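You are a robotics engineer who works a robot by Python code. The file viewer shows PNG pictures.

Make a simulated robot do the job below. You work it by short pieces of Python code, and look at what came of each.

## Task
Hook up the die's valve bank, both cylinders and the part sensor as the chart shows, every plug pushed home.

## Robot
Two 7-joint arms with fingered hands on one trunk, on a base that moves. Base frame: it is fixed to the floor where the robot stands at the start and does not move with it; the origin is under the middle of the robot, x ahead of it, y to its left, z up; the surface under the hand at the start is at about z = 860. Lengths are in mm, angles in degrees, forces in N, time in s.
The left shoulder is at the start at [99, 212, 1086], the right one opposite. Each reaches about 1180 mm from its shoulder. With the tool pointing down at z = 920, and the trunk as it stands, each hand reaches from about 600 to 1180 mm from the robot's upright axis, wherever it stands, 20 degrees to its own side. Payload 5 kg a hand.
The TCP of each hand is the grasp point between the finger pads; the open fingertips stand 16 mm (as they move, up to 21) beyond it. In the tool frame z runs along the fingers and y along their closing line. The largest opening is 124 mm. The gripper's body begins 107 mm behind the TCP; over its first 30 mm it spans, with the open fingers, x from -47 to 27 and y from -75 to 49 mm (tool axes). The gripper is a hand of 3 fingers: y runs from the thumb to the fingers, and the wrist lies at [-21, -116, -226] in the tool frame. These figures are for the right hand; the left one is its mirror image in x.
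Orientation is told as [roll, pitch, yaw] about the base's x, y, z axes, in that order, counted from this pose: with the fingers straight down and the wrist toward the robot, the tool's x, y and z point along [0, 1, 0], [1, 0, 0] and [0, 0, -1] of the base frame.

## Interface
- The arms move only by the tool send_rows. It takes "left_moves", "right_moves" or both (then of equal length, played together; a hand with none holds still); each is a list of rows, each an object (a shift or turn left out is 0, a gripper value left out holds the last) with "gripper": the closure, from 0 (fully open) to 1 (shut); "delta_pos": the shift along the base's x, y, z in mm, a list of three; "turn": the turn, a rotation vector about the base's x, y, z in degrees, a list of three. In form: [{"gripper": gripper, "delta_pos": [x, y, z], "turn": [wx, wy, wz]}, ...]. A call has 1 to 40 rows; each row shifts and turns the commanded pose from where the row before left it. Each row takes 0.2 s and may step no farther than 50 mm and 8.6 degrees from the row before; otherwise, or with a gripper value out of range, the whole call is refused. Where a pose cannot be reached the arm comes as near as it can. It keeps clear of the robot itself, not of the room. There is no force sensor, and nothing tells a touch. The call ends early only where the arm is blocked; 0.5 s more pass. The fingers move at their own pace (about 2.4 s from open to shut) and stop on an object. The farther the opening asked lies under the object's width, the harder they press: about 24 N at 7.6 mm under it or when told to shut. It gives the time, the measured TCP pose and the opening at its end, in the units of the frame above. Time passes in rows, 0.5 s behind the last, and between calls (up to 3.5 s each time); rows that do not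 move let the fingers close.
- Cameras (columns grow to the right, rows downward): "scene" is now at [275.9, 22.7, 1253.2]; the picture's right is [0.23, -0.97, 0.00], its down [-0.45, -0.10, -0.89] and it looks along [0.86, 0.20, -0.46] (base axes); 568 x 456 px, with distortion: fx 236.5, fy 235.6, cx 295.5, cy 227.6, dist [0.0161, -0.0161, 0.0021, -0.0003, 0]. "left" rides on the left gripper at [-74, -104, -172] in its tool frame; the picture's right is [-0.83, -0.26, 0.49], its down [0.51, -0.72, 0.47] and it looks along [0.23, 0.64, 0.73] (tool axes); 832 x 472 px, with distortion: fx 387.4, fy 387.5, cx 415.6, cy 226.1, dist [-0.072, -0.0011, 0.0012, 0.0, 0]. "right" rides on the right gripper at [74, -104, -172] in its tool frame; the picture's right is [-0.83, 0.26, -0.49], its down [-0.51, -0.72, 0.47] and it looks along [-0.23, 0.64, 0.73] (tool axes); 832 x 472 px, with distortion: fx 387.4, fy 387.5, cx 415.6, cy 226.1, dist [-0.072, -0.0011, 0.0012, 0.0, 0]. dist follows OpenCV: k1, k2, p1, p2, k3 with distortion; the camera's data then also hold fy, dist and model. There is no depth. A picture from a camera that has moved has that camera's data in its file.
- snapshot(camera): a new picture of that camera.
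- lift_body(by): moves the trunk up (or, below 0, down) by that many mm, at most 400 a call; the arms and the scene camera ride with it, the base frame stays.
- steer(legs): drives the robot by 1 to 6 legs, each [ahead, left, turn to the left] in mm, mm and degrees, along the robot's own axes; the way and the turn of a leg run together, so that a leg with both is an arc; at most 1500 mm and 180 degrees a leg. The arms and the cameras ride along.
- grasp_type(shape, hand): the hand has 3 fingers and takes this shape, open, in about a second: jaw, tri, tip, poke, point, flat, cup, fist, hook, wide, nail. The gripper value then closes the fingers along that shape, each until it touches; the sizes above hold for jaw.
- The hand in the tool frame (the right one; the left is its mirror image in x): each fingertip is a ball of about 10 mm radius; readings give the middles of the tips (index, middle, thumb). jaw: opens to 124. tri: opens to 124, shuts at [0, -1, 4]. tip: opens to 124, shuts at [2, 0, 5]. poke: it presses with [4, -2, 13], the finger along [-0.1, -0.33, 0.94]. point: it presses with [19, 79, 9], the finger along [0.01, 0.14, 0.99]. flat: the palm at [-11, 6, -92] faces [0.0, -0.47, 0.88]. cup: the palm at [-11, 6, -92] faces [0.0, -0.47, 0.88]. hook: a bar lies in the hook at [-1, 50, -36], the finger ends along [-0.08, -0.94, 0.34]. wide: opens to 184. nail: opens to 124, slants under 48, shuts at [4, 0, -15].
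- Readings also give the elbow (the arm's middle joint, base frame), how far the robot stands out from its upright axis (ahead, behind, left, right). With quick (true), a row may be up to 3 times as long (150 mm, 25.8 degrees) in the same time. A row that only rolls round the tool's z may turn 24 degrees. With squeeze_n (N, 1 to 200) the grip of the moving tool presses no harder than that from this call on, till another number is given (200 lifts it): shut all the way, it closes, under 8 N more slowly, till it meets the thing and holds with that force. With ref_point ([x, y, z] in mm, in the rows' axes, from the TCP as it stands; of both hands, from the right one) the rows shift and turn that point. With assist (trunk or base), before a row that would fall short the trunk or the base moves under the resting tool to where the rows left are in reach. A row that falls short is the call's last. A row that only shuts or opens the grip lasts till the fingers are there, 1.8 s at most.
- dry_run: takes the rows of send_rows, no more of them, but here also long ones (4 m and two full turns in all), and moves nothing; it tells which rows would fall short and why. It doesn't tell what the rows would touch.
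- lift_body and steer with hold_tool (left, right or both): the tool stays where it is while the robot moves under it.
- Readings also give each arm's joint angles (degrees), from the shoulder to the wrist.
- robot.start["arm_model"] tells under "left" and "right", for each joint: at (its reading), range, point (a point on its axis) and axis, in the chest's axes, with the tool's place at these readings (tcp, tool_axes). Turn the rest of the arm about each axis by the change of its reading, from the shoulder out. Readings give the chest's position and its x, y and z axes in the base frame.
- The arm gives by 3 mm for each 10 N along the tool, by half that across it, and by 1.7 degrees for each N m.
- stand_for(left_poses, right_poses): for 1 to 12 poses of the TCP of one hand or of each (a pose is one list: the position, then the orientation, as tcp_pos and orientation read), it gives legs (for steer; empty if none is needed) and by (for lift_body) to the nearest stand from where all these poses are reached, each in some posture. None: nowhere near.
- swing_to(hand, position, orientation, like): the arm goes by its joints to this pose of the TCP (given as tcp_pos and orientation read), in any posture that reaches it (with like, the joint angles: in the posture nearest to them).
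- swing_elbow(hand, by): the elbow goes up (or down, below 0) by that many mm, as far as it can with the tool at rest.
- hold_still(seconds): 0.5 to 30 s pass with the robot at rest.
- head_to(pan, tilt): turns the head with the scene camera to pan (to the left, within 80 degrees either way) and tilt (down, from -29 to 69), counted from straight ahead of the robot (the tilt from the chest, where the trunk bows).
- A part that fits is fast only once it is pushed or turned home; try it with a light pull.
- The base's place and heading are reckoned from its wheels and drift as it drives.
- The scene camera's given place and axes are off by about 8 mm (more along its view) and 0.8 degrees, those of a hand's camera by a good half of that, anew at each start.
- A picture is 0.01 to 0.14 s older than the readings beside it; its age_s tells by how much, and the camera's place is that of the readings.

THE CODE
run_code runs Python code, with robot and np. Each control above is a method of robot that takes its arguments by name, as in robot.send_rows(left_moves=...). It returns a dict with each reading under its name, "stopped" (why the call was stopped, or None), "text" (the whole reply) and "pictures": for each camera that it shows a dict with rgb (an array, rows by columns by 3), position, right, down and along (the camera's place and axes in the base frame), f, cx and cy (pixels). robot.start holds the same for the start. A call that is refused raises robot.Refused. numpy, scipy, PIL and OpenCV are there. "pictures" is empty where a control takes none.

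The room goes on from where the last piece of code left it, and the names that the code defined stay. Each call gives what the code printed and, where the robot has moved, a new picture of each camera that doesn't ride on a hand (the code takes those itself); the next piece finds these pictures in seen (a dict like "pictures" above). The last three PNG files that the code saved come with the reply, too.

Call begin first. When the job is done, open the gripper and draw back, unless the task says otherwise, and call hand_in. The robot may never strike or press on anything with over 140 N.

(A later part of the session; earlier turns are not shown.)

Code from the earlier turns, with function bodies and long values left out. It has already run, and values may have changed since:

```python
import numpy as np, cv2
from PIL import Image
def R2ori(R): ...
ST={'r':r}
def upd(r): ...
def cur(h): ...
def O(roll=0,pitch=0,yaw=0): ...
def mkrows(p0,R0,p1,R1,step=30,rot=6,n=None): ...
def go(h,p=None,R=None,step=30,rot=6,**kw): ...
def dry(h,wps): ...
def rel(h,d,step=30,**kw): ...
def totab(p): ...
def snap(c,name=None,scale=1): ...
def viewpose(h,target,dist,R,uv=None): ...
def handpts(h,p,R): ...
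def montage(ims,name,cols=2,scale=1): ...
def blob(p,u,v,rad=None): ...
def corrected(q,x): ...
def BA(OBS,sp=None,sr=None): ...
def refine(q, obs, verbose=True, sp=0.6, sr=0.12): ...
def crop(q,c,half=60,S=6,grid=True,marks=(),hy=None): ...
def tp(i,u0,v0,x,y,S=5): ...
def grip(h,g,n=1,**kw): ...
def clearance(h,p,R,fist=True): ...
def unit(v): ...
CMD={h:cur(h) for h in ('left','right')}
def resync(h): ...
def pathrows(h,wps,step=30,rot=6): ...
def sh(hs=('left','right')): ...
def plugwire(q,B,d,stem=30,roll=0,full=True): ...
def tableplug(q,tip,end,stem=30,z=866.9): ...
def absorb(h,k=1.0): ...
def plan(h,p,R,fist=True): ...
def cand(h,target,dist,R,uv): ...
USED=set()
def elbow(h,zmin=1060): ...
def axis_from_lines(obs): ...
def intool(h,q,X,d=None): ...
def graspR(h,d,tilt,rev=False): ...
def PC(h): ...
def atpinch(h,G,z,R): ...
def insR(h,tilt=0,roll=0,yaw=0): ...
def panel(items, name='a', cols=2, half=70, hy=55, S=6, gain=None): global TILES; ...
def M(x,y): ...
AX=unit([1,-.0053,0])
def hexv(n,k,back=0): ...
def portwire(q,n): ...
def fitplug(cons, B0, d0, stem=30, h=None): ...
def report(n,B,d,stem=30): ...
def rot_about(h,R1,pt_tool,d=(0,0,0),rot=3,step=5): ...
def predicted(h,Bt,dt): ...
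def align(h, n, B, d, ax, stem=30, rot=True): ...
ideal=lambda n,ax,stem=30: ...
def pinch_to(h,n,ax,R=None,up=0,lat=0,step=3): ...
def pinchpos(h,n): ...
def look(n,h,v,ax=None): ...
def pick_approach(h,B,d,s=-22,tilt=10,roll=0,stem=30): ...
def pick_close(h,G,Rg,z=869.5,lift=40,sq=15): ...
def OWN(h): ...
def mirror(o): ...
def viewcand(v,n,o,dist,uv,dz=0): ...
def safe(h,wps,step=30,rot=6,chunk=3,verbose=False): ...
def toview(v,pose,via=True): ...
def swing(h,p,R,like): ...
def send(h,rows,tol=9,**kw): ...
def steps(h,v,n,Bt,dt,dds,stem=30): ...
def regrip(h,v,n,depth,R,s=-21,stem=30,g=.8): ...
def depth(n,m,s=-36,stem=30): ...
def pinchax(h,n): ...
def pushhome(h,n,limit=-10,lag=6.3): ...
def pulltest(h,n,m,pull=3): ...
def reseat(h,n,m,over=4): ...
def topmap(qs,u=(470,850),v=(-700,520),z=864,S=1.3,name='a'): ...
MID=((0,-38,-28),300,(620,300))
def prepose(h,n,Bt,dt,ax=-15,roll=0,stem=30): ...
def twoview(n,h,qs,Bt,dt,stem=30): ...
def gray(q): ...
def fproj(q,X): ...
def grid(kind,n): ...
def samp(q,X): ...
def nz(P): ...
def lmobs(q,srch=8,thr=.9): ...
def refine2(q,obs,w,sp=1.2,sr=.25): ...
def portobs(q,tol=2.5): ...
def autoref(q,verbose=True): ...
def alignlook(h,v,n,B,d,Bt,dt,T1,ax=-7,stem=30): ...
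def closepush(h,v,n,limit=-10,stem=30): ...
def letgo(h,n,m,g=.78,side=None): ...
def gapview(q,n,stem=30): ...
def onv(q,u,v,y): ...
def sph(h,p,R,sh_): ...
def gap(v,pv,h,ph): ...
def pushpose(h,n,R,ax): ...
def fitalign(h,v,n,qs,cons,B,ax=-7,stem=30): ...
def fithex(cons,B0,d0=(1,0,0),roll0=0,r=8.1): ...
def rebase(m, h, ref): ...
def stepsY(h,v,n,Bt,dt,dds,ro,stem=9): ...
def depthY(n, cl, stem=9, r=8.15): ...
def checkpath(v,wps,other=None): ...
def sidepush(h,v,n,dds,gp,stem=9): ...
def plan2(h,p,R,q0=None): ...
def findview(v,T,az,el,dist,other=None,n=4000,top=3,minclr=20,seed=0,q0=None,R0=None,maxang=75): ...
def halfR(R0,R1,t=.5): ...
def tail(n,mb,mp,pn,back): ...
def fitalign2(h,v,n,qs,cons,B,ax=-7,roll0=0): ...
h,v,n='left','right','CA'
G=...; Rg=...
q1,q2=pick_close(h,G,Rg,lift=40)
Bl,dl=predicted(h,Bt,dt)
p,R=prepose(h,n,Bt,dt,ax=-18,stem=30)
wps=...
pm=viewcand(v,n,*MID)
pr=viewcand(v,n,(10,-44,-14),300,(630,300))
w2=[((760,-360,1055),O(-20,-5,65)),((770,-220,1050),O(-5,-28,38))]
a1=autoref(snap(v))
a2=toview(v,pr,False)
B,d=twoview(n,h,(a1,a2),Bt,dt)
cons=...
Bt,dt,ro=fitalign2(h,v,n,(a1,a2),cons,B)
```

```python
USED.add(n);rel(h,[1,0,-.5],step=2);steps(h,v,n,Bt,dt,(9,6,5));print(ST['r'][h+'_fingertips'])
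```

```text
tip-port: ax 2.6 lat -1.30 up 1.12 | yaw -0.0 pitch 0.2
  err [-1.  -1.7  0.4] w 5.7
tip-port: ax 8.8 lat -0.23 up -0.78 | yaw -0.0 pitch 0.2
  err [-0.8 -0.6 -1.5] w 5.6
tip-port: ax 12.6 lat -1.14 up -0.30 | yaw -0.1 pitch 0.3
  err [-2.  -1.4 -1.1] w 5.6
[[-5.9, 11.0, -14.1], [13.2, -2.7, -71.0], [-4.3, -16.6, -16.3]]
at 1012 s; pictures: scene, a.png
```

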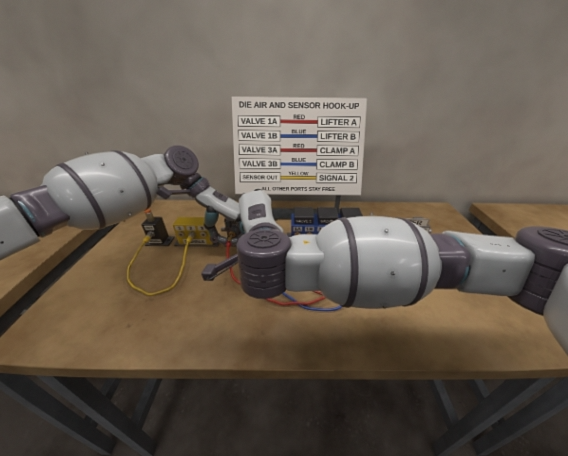

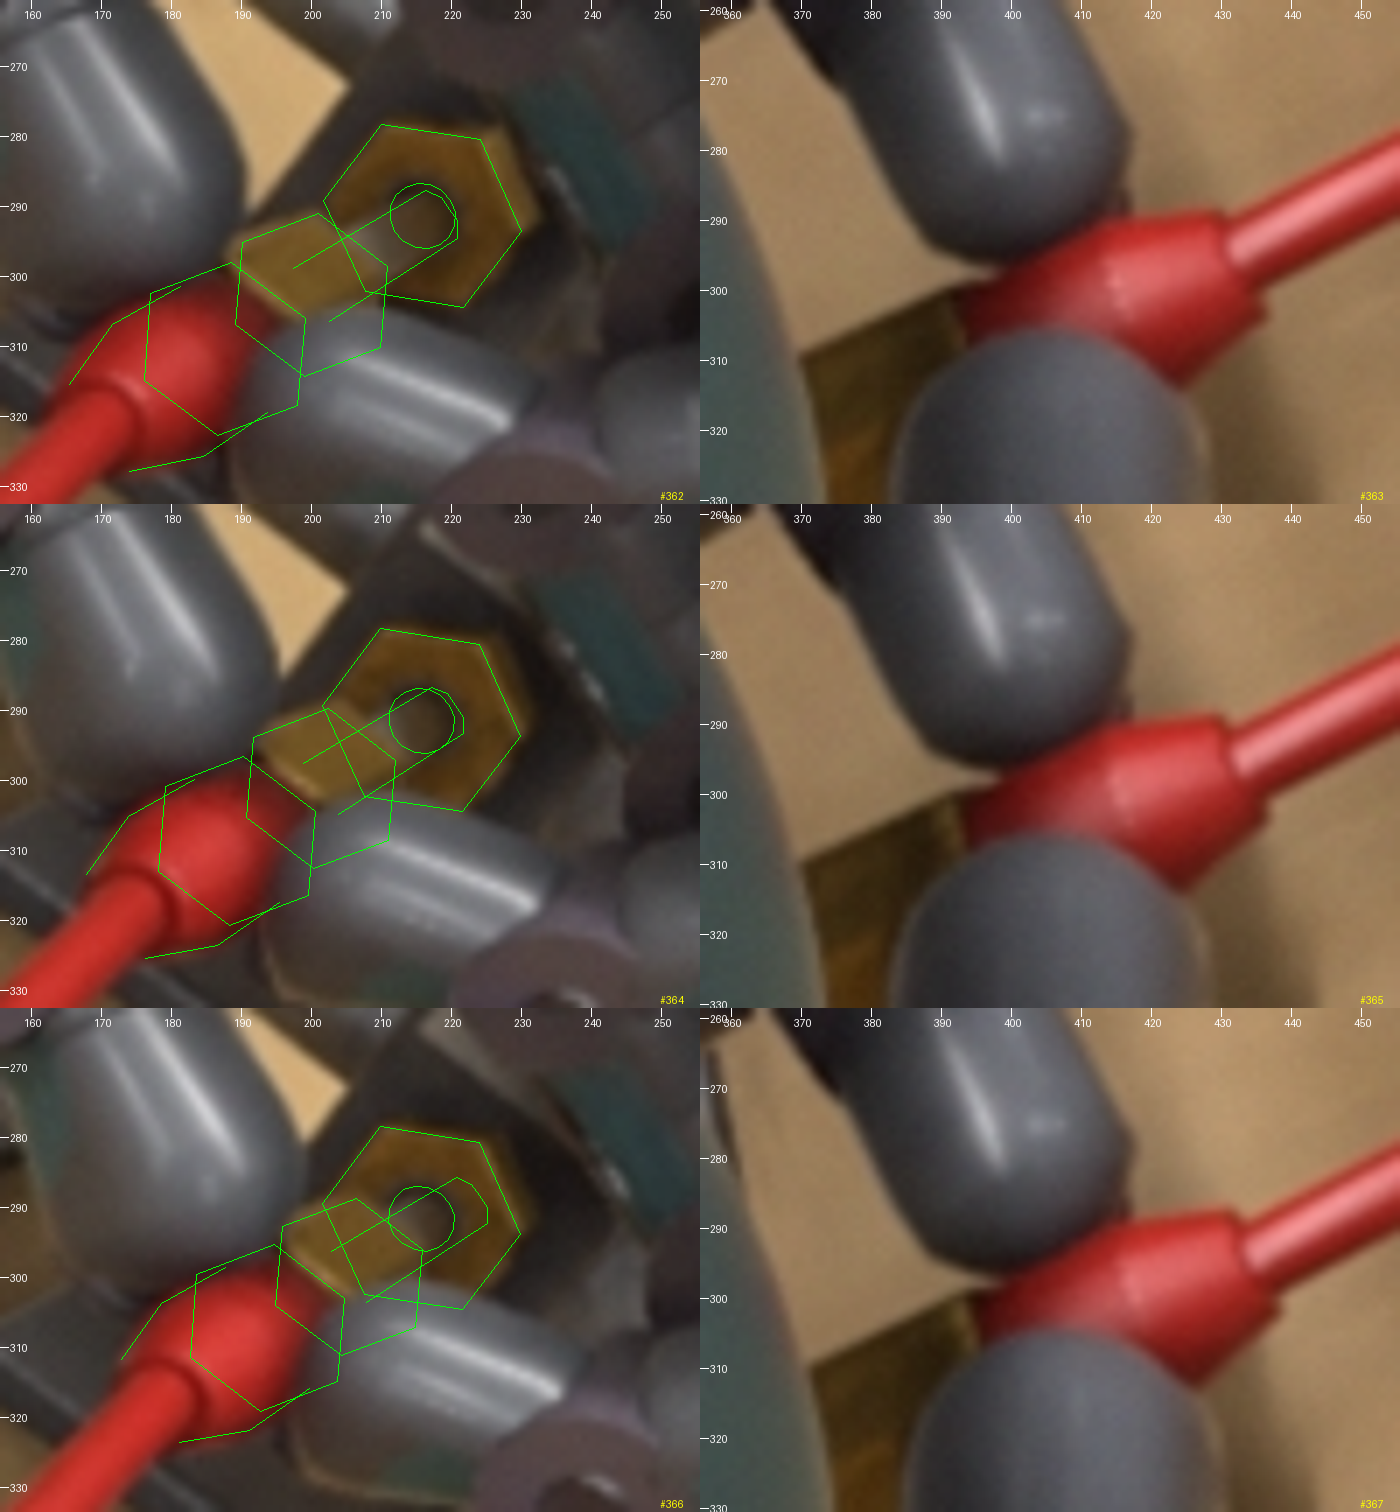

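```python
rel(h,AX*4.5+[0,.4,.3],step=1.5);B,d=predicted(h,Bt,dt);report(n,B,d);print(ST['r'][h+'_fingertips'])
print('gap',gap(v,CMD[v],h,pushpose(h,n,insR(h,28),-36)))
L=regrip(h,v,n,14.5,insR(h,28),g=.8);panel(L)
```

```text
tip-port: ax 17.1 lat 0.95 up -0.50 | yaw -0.1 pitch 0.3
[[-6.7, 11.6, -14.0], [13.2, -2.7, -71.0], [-4.3, -15.4, -15.5]]
gap 40
pinch [-37.    0.9  -0.1] cmd [-36.5  -0.    0. ] w 24.2
at 1019 s; pictures: scene, a.png
```

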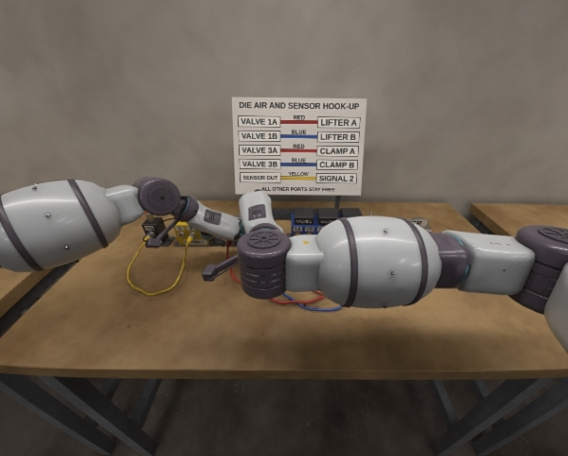

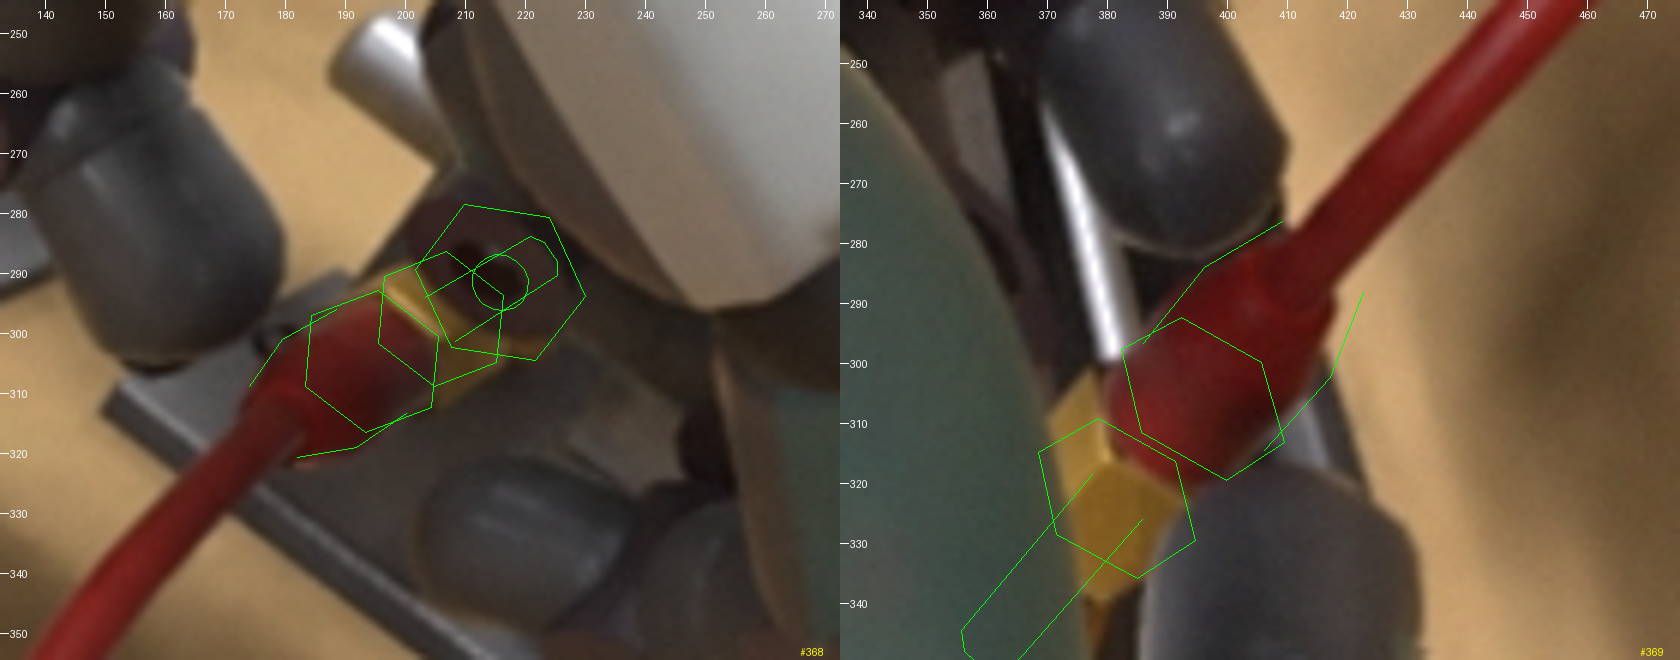

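```python
rel(h,[1.8,0,0],step=2)
m=closepush(h,v,n)
```

```text
pinch [-34.9   0.3  -1.3] cmd [-34.7   0.    0. ] w 9.7
[[-7.0, 11.5, -15.1], [13.0, -2.4, -70.4], [-3.2, -17.3, -17.9]]
cmd,meas [(-34.7, -34.9), (-30.7, -32.2), (-26.7, -29.9), (-24.7, -29.2), (-22.7, -27.2), (-20.7, -25.3), (-18.7, -23.8), (-16.7, -21.4), (-14.7, -19.0), (-12.7, -18.5), (-10.7, -18.2)]
pull: meas -20.0 cmd -21.3
at 1030 s; pictures: scene, a.png
```

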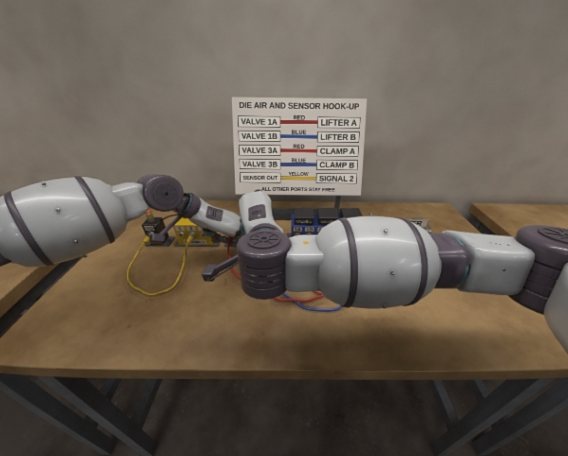

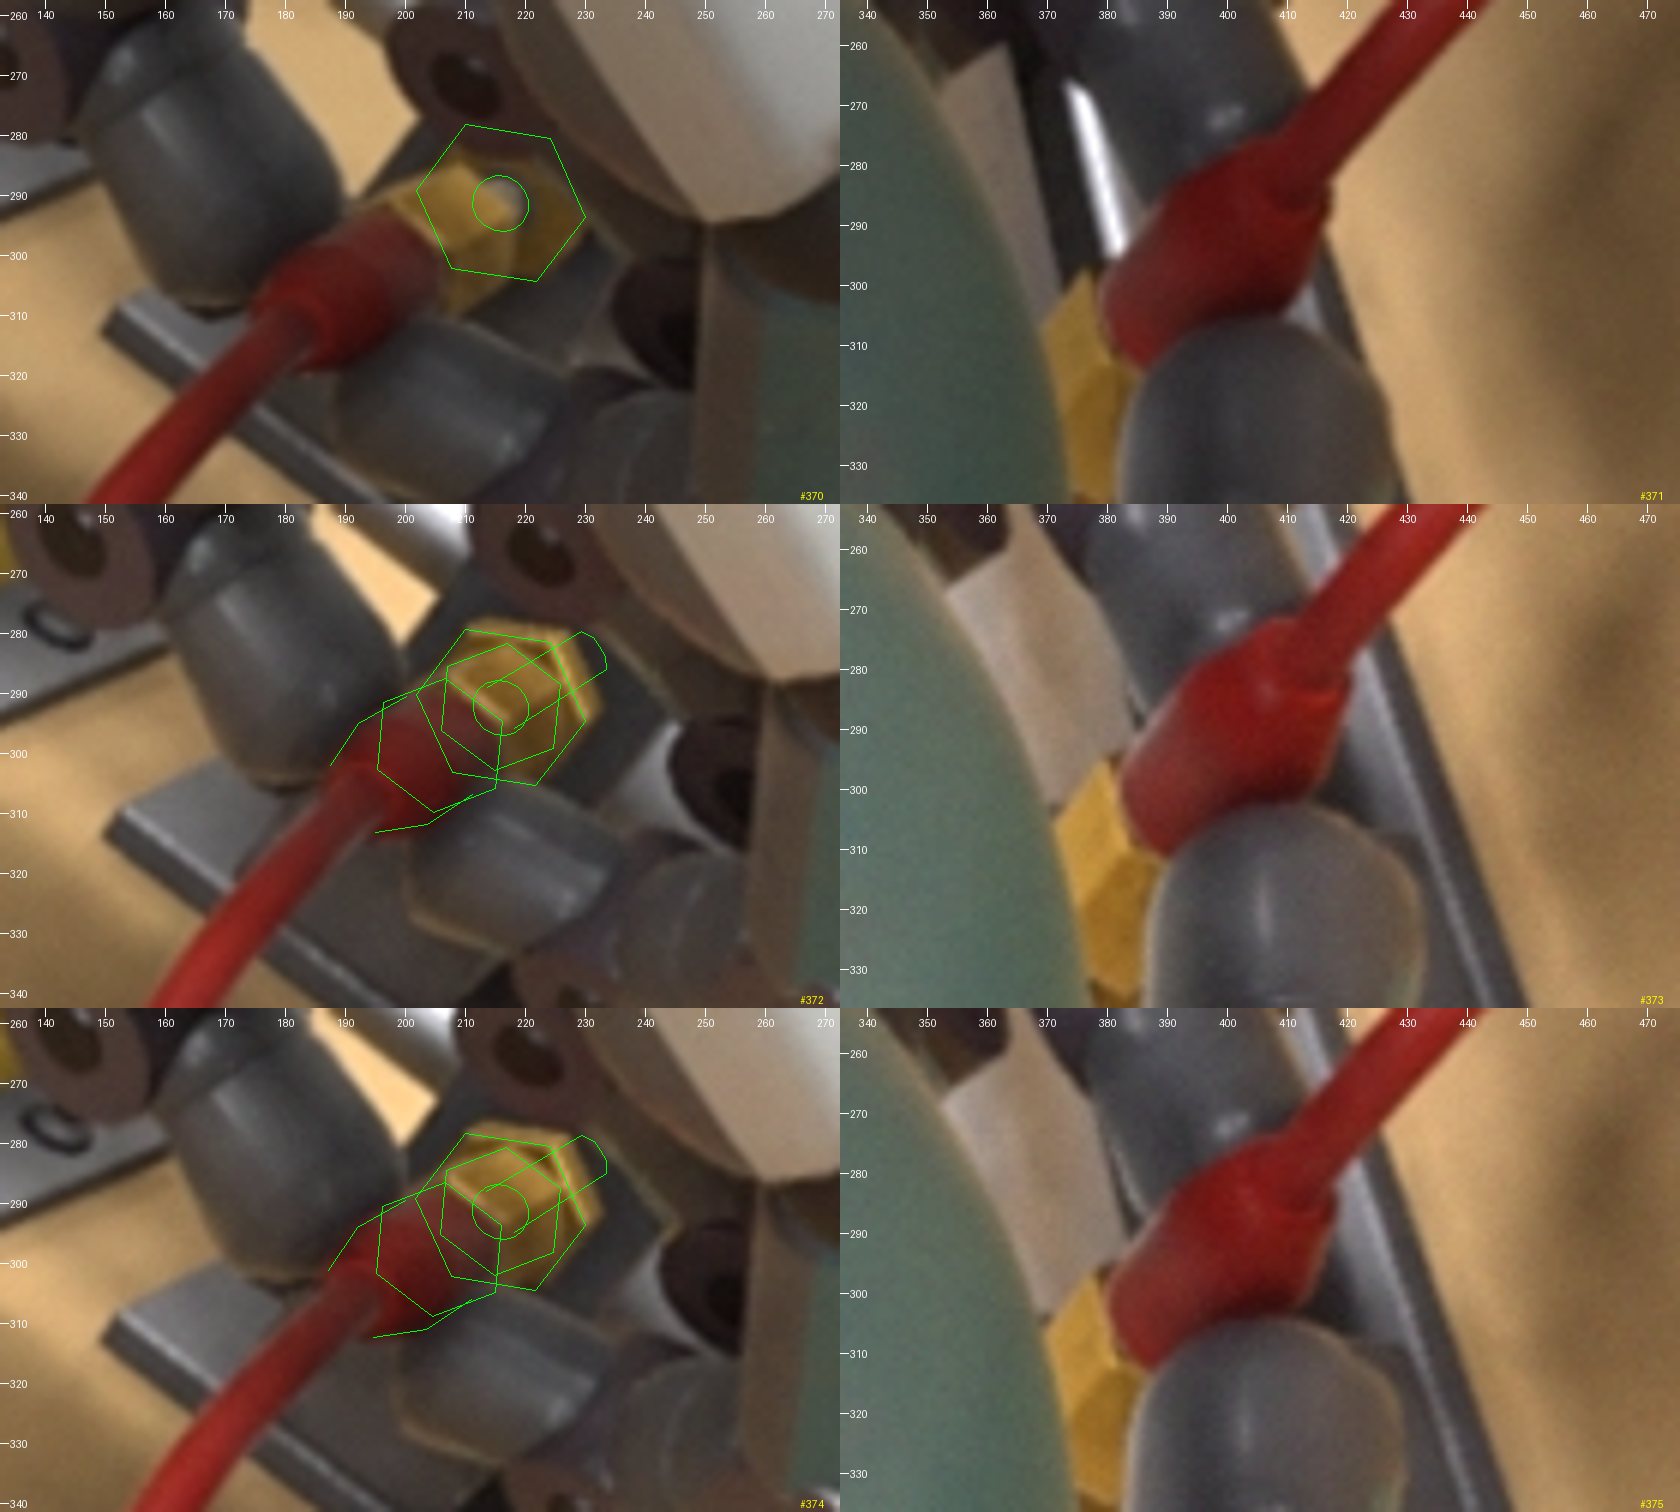

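```python
letgo(h,n,m,g=.78);rel(h,[-40,80,50],step=20)
safe('left',[((680,280,1070),O(10,0,-45)),((640,420,1080),O(0,0,-10))],verbose=True)
FIN={}
for nn in ('CA','S2','SO'):
    pv=viewcand('right',nn,(-12,-22,-52),325,(620,300))
    print(nn,checkpath('right',[pv],('left',CMD['left'])));r=dry('right',[pv])
    if 'every row' not in r['text']:continue
    FIN[nn]=toview('right',pv,False)
sh()
L=[]
for nn,a in FIN.items():L+=gapview(a,nn,9 if nn[0]=='S' else 30)
panel(L,half=42,hy=24,S=10)
```

```text
seat: meas -17.5 cmd -13.1
elbow z [1187, 1195, 1200, 1203, 1207, 1207]
[ 12. -22.  52.] tcp [ 888.2 -100.2 1011.6] az/el [76.6 45.9] clr [152.  42.  59.] ik 0 [ 502. -490. 1396.]
path clr 40 gap 407
CA 39.54169966953327
every row is in reach
right fingertips at the last pose, as now bent (base frame): [[877.0, 133.0, 1075.0], [896.0, 124.0, 1069.0], [865.0, 181.0, 1047.0]]
elbow z [1125, 1183, 1240, 1192]
pic 376 lm 18 [] corr [0.01, 0.26, -0.31, -0.22, -0.01, 0.14]
[ 12. -22.  52.] tcp [ 888.9   20.8 1011.5] az/el [76.6 45.9] clr [151.9  41.9  58.3] ik 0 [ 541. -506. 1213.]
path clr 42 gap 389
S2 41.8870489680703
every row is in reach
right fingertips at the last pose, as now bent (base frame): [[842.0, 249.0, 1075.0], [862.0, 240.0, 1069.0], [830.0, 296.0, 1046.0]]
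elbow z [1206, 1211]
pic 377 lm 10 [] corr [-0.51, -0.04, 1.32, -0.15, -0.0, -0.07]
[ 12. -22.  52.] tcp [ 888.9  145.8 1011.7] az/el [76.6 45.9] clr [152.1  42.1  58.3] ik 0 [ 557. -393. 1217.]
path clr 42 gap 285
SO 41.91692803281808
every row is in reach
right fingertips at the last pose, as now bent (base frame): [[806.0, 368.0, 1075.0], [825.0, 360.0, 1069.0], [793.0, 416.0, 1046.0]]
elbow z [1214, 1215]
pic 378 lm 9 [] corr [0.6, 1.22, -0.48, 0.06, 0.12, -0.1]
left [ 638.9  418.5 1080.3] [  0.5   0.1 -10.4] err [-1.1 -1.5  0.3] [ 0.5  0.  -0.4] w 28.3 elb [ 100.  519. 1210.] q567 [91.3, -65.7, 2.4]
right [ 892.7  144.7 1012.2] [ 12.  -21.9  52. ] err [ 3.8 -1.1  0.5] [-0.1  0.1 -0. ] w 0.0 elb [ 557. -393. 1217.] q567 [110.8, -24.3, -3.5]
at 1058 s; pictures: scene, a.png
```

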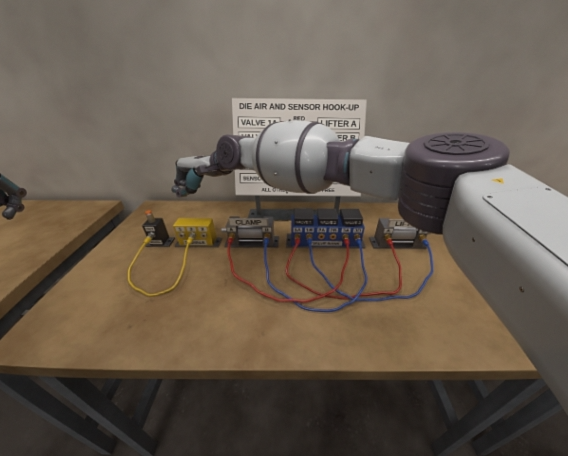

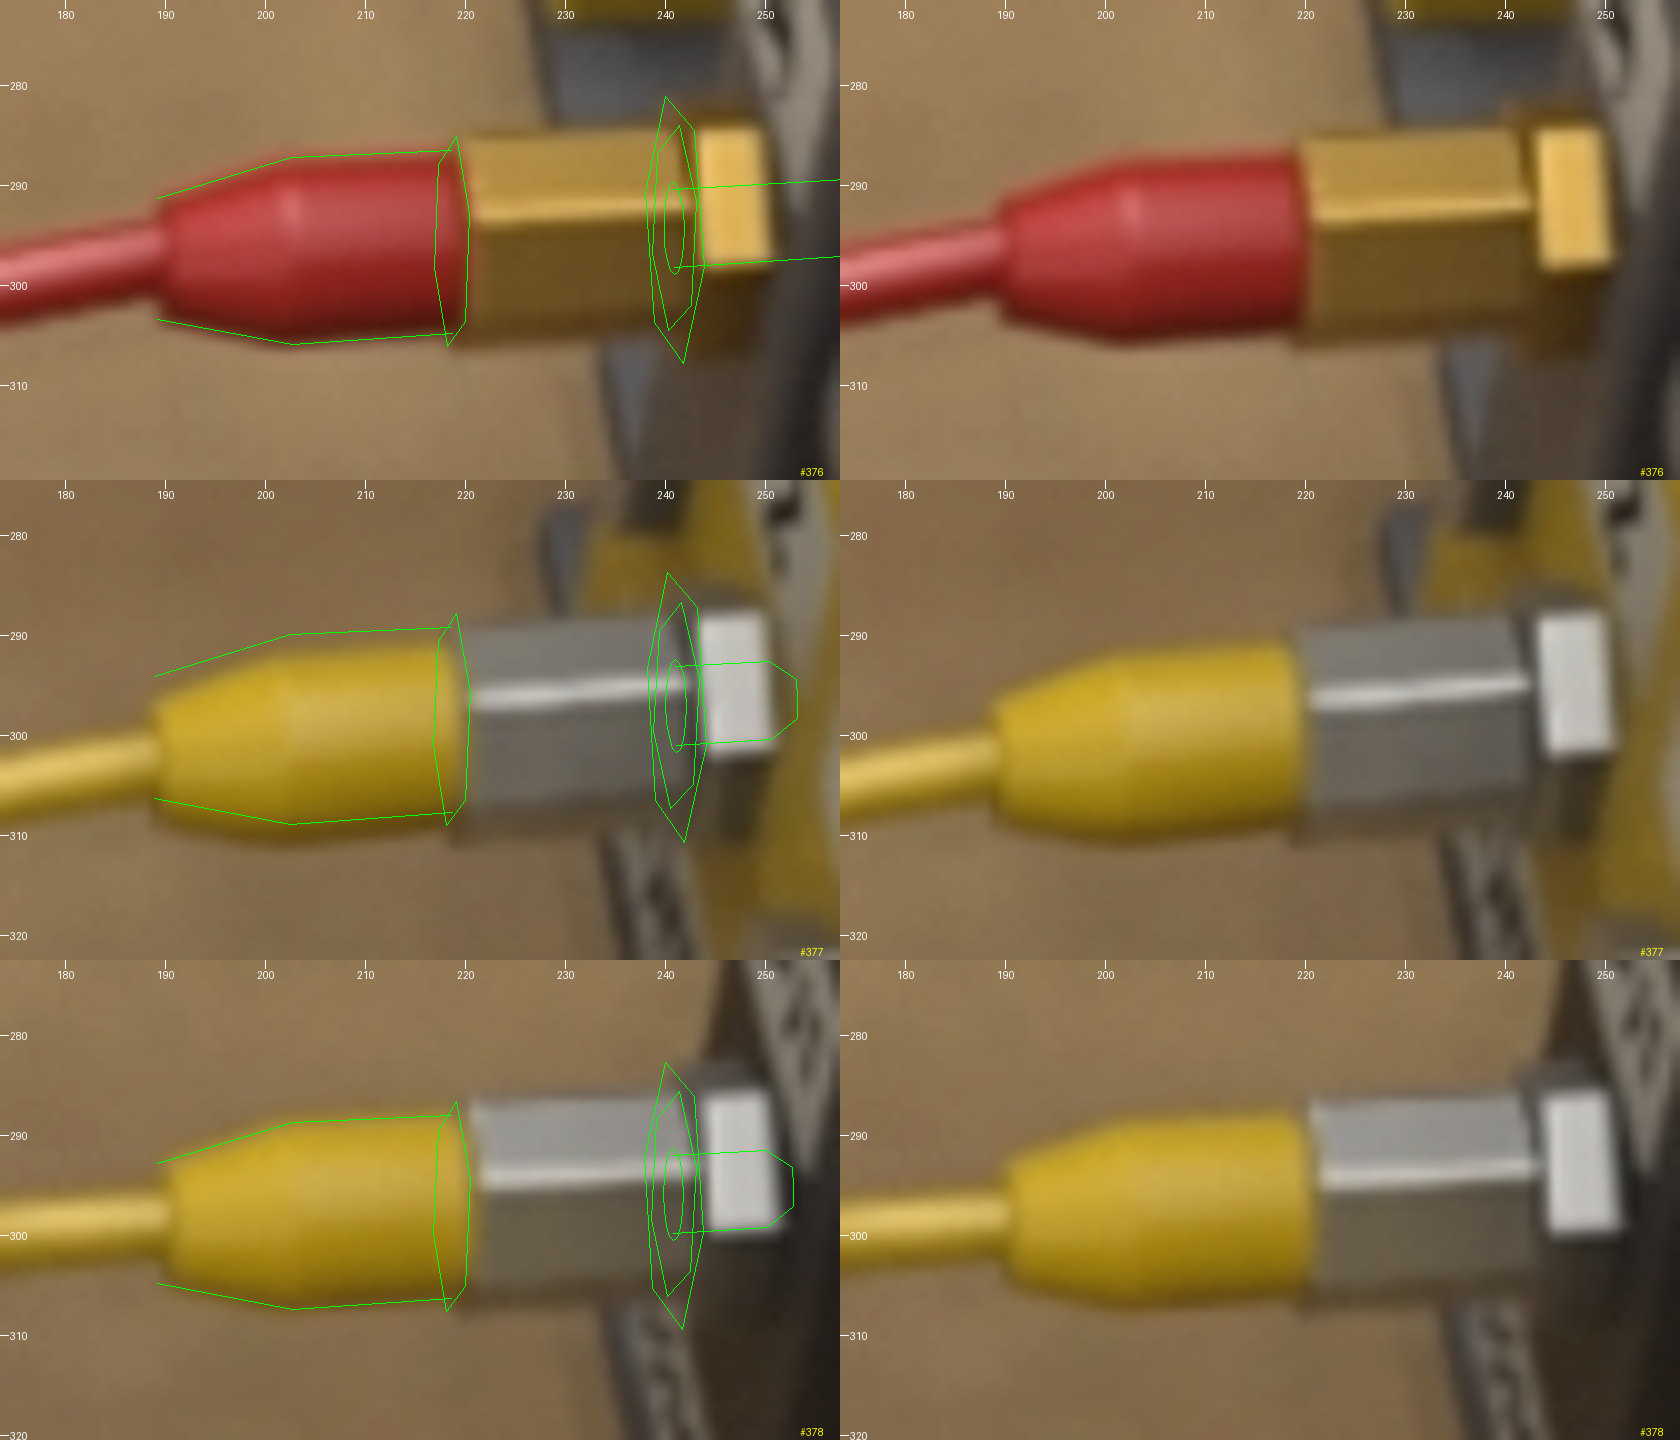

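```python
FIN2={}
for nn in ('CB','1B','3B','LA','LB'):
    pv=viewcand('right',nn,(-12,-22,-47),325,(620,300))
    ok=checkpath('right',[pv],('left',CMD['left']));r=dry('right',[pv])
    if 'every row' not in r['text'] or ok<25:continue
    FIN2[nn]=toview('right',pv,False)
sh()
L=[]
for nn,k in (('CB','CB'),('1A','1B'),('1B','1B'),('3A','3B'),('3B','3B'),('LA','LA'),('LB','LB')):
    if k in FIN2:L+=[gapview(FIN2[k],nn)[0]]
panel(L,half=42,hy=22,S=9)
```

```text
[ 12. -22.  47.] tcp [ 877.5 -214.6 1011.6] az/el [71.6 45.9] clr [152.   42.   69.1] ik 0 [ 456. -678. 1200.]
path clr 42 gap 320
every row is in reach
right fingertips at the last pose, as now bent (base frame): [[897.0, 21.0, 1075.0], [916.0, 11.0, 1069.0], [889.0, 69.0, 1046.0]]
elbow z [1222, 1220, 1213, 1197, 1194]
pic 379 lm 40 [] corr [-0.22, -0.56, 0.32, 0.06, 0.05, 0.01]
[ 12. -22.  47.] tcp [ 876.6 -344.6 1011.8] az/el [71.6 45.9] clr [152.2  42.2  70.1] ik 0 [ 404. -733. 1175.]
path clr 42 gap 618
every row is in reach
right fingertips at the last pose, as now bent (base frame): [[935.0, -104.0, 1075.0], [954.0, -114.0, 1069.0], [927.0, -56.0, 1046.0]]
elbow z [1181, 1173]
pic 380 lm 77 [] corr [-1.07, 0.01, -0.34, -0.06, 0.13, -0.05]
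[ 12. -22.  47.] tcp [ 875.6 -492.2 1012.1] az/el [71.6 45.9] clr [152.4  42.4  71.1] ik 0 [ 363. -769. 1163.]
path clr 42 gap 745
every row is in reach
right fingertips at the last pose, as now bent (base frame): [[977.0, -245.0, 1076.0], [996.0, -255.0, 1069.0], [969.0, -197.0, 1046.0]]
elbow z [1165, 1161]
pic 381 lm 73 [] corr [-1.44, -0.16, 0.39, -0.01, 0.05, -0.05]
[ 12. -22.  47.] tcp [ 875.  -585.8 1012.2] az/el [71.6 45.9] clr [152.6  42.6  71.7] ik 0 [ 353. -774. 1161.]
path clr 42 gap 882
every row is in reach
right fingertips at the last pose, as now bent (base frame): [[1004.0, -335.0, 1076.0], [1023.0, -345.0, 1070.0], [996.0, -287.0, 1047.0]]
elbow z [1160, 1157]
pic 382 lm 64 [] corr [-0.01, -0.44, 0.71, 0.01, 0.06, 0.01]
[ 12. -22.  47.] tcp [ 875.  -693.5 1011.9] az/el [71.6 45.9] clr [152.3  42.3  71.6] ik 0 [ 368. -765. 1160.]
path clr 42 gap 975
every row is in reach
right fingertips at the last pose, as now bent (base frame): [[1035.0, -438.0, 1075.0], [1054.0, -448.0, 1069.0], [1027.0, -390.0, 1046.0]]
elbow z [1164, 1159]
pic 383 lm 19 [] corr [-0.38, 0.03, 0.17, -0.1, -0.07, 0.02]
left [ 639.7  419.9 1079.3] [  0.5   0.1 -10.4] err [-0.3 -0.1 -0.7] [ 0.5  0.  -0.4] w 28.3 elb [ 100.  519. 1207.] q567 [91.3, -65.8, 2.5]
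right [ 877.7 -694.1 1012.2] [ 12.  -22.   47.1] err [ 2.7 -0.6  0.3] [ 0.  -0.   0.1] w 0.0 elb [ 374. -760. 1162.] q567 [139.2, -72.7, -64.8]
at 1076 s; pictures: scene, a.png
```

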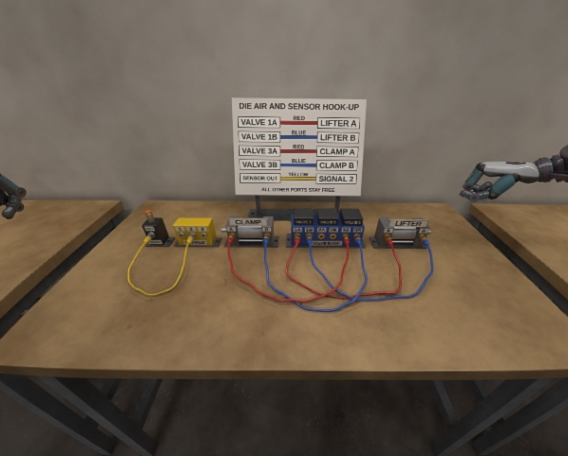

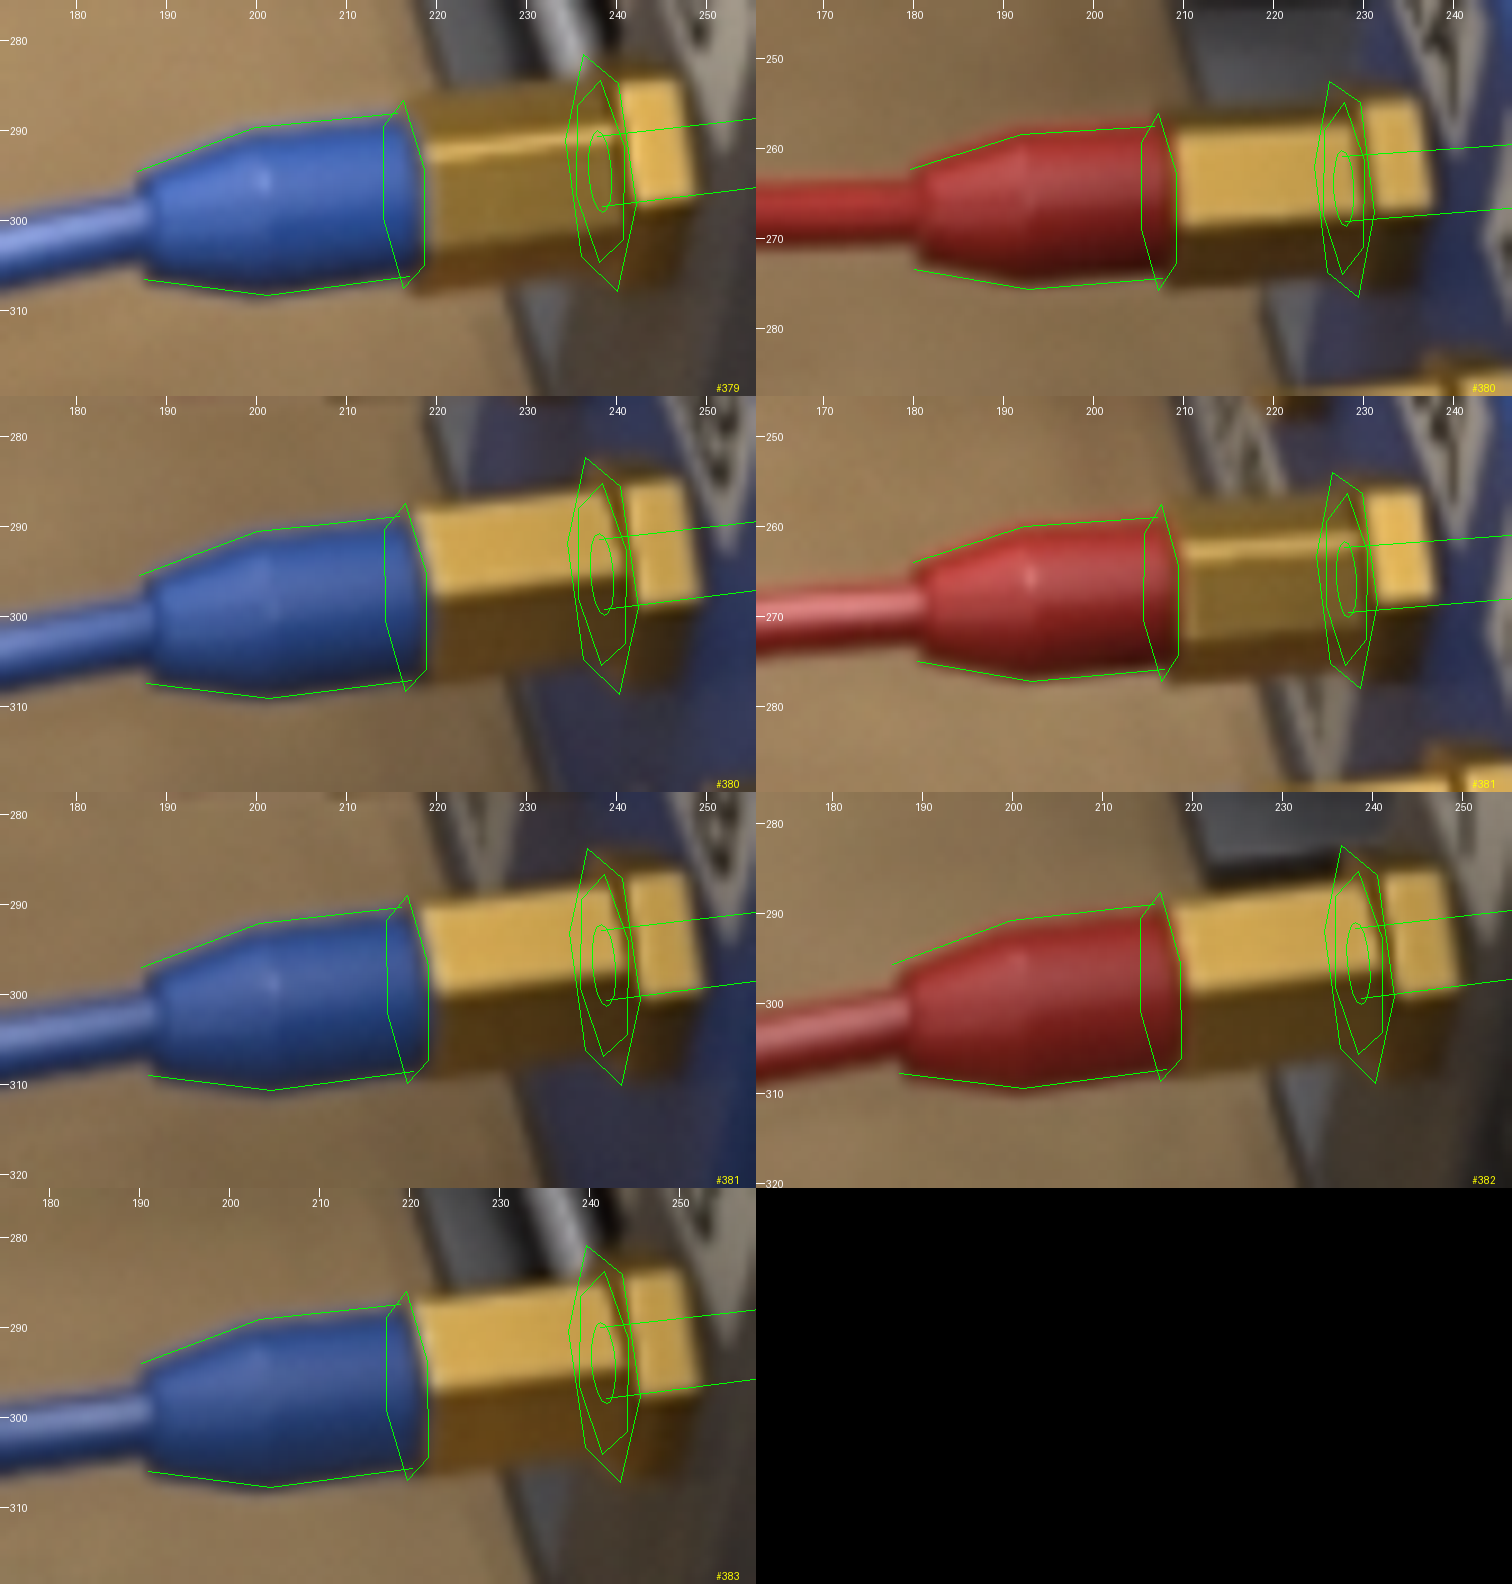

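```python
wps=[((780,-620,1060),O(5,-15,25)),((660,-470,1080),O(0,-8,0))]
dry('right',wps);safe('right',wps,verbose=True);q=snap('right','b',1.8)
wps=[((620,-640,1100),O(0,0,10))];dry('right',wps);safe('right',wps)
for hh in ('left','right'):
    upd(robot.grasp_type(shape='jaw',hand=hh));grip(hh,0,2)
upd(robot.hold_still(seconds=3));sh()
s=snap('scene');Image.fromarray(s['rgb'][85:330,110:450]).resize((1530,1102),Image.LANCZOS).save('c.png')
```

```text
every row is in reach
right fingertips at the last pose, as now bent (base frame): [[755.0, -253.0, 1149.0], [759.0, -274.0, 1148.0], [780.0, -225.0, 1106.0]]
elbow z [1191, 1209, 1213, 1224]
every row is in reach
right fingertips at the last pose, as now bent (base frame): [[774.0, -425.0, 1171.0], [781.0, -446.0, 1170.0], [789.0, -396.0, 1124.0]]
left [ 639.7  419.9 1079.3] [  0.3   0.  -10.5] err [-0.3 -0.1 -0.7] [ 0.3 -0.1 -0.5] w 122.3 elb [ 102.  516. 1206.] q567 [91.3, -65.6, 2.4]
right [ 621.9 -640.4 1102.6] [ 0.1 -0.1 10.2] err [ 1.9 -0.4  2.6] [ 0.1 -0.1  0.2] w 116.4 elb [ 123. -859. 1215.] q567 [85.6, -69.4, 20.1]
at 1090 s; pictures: scene, b.png, c.png
```

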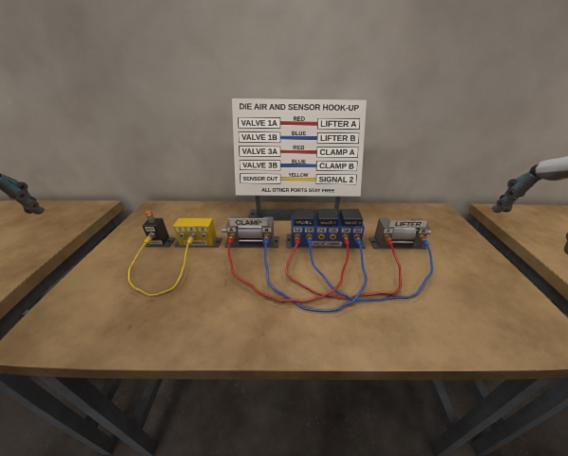

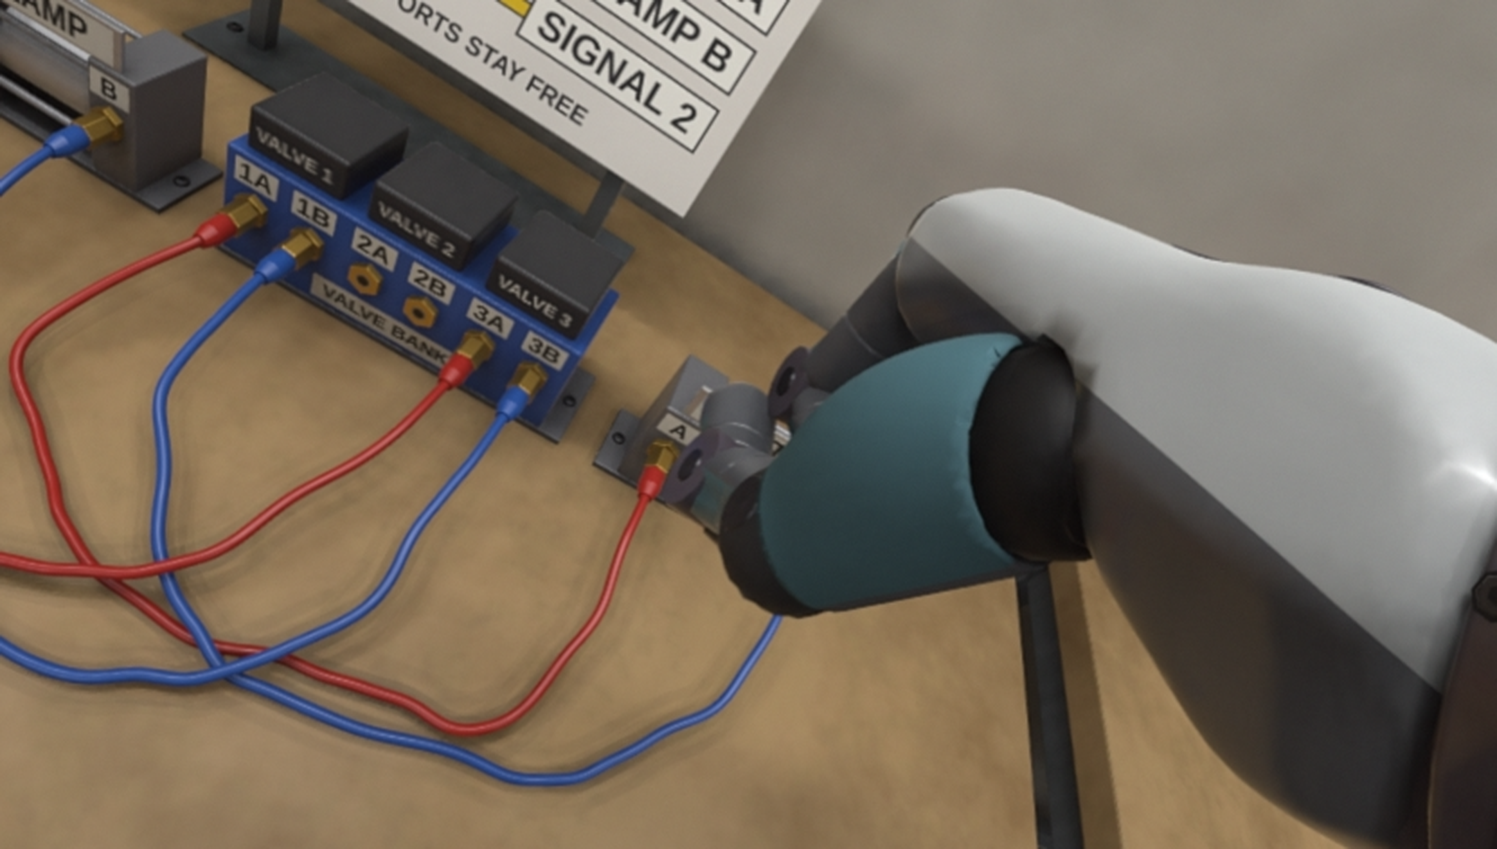

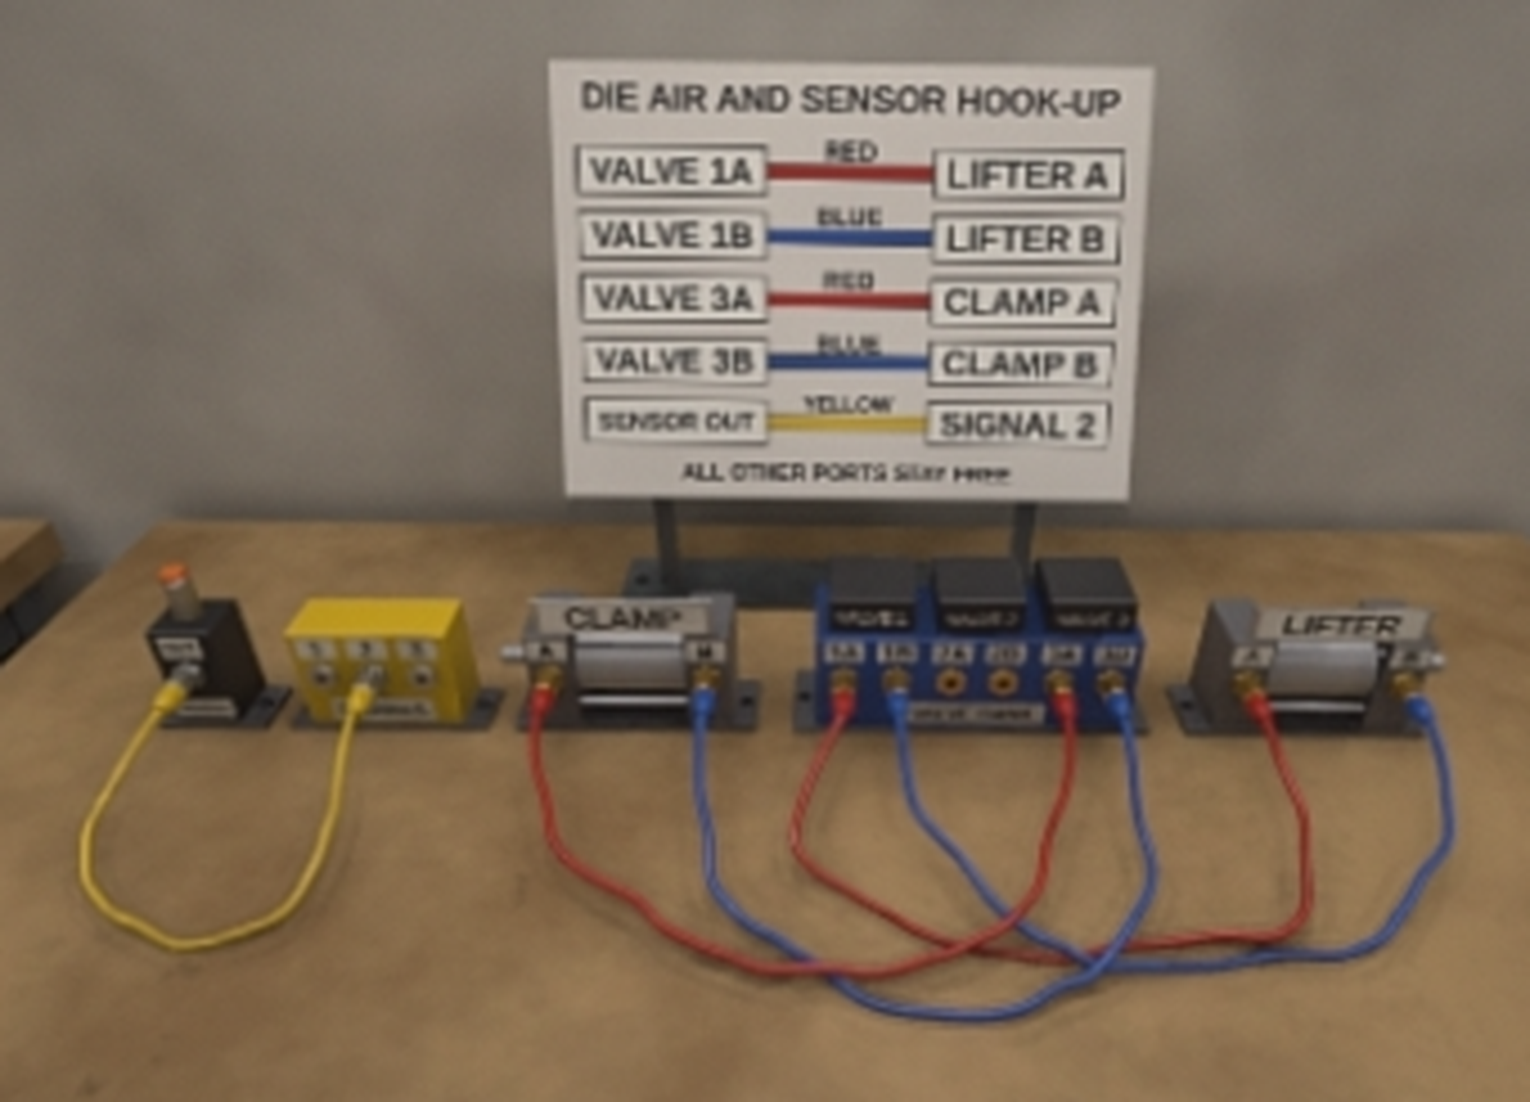

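Request:
hand_in()

```text
Handed in.
```

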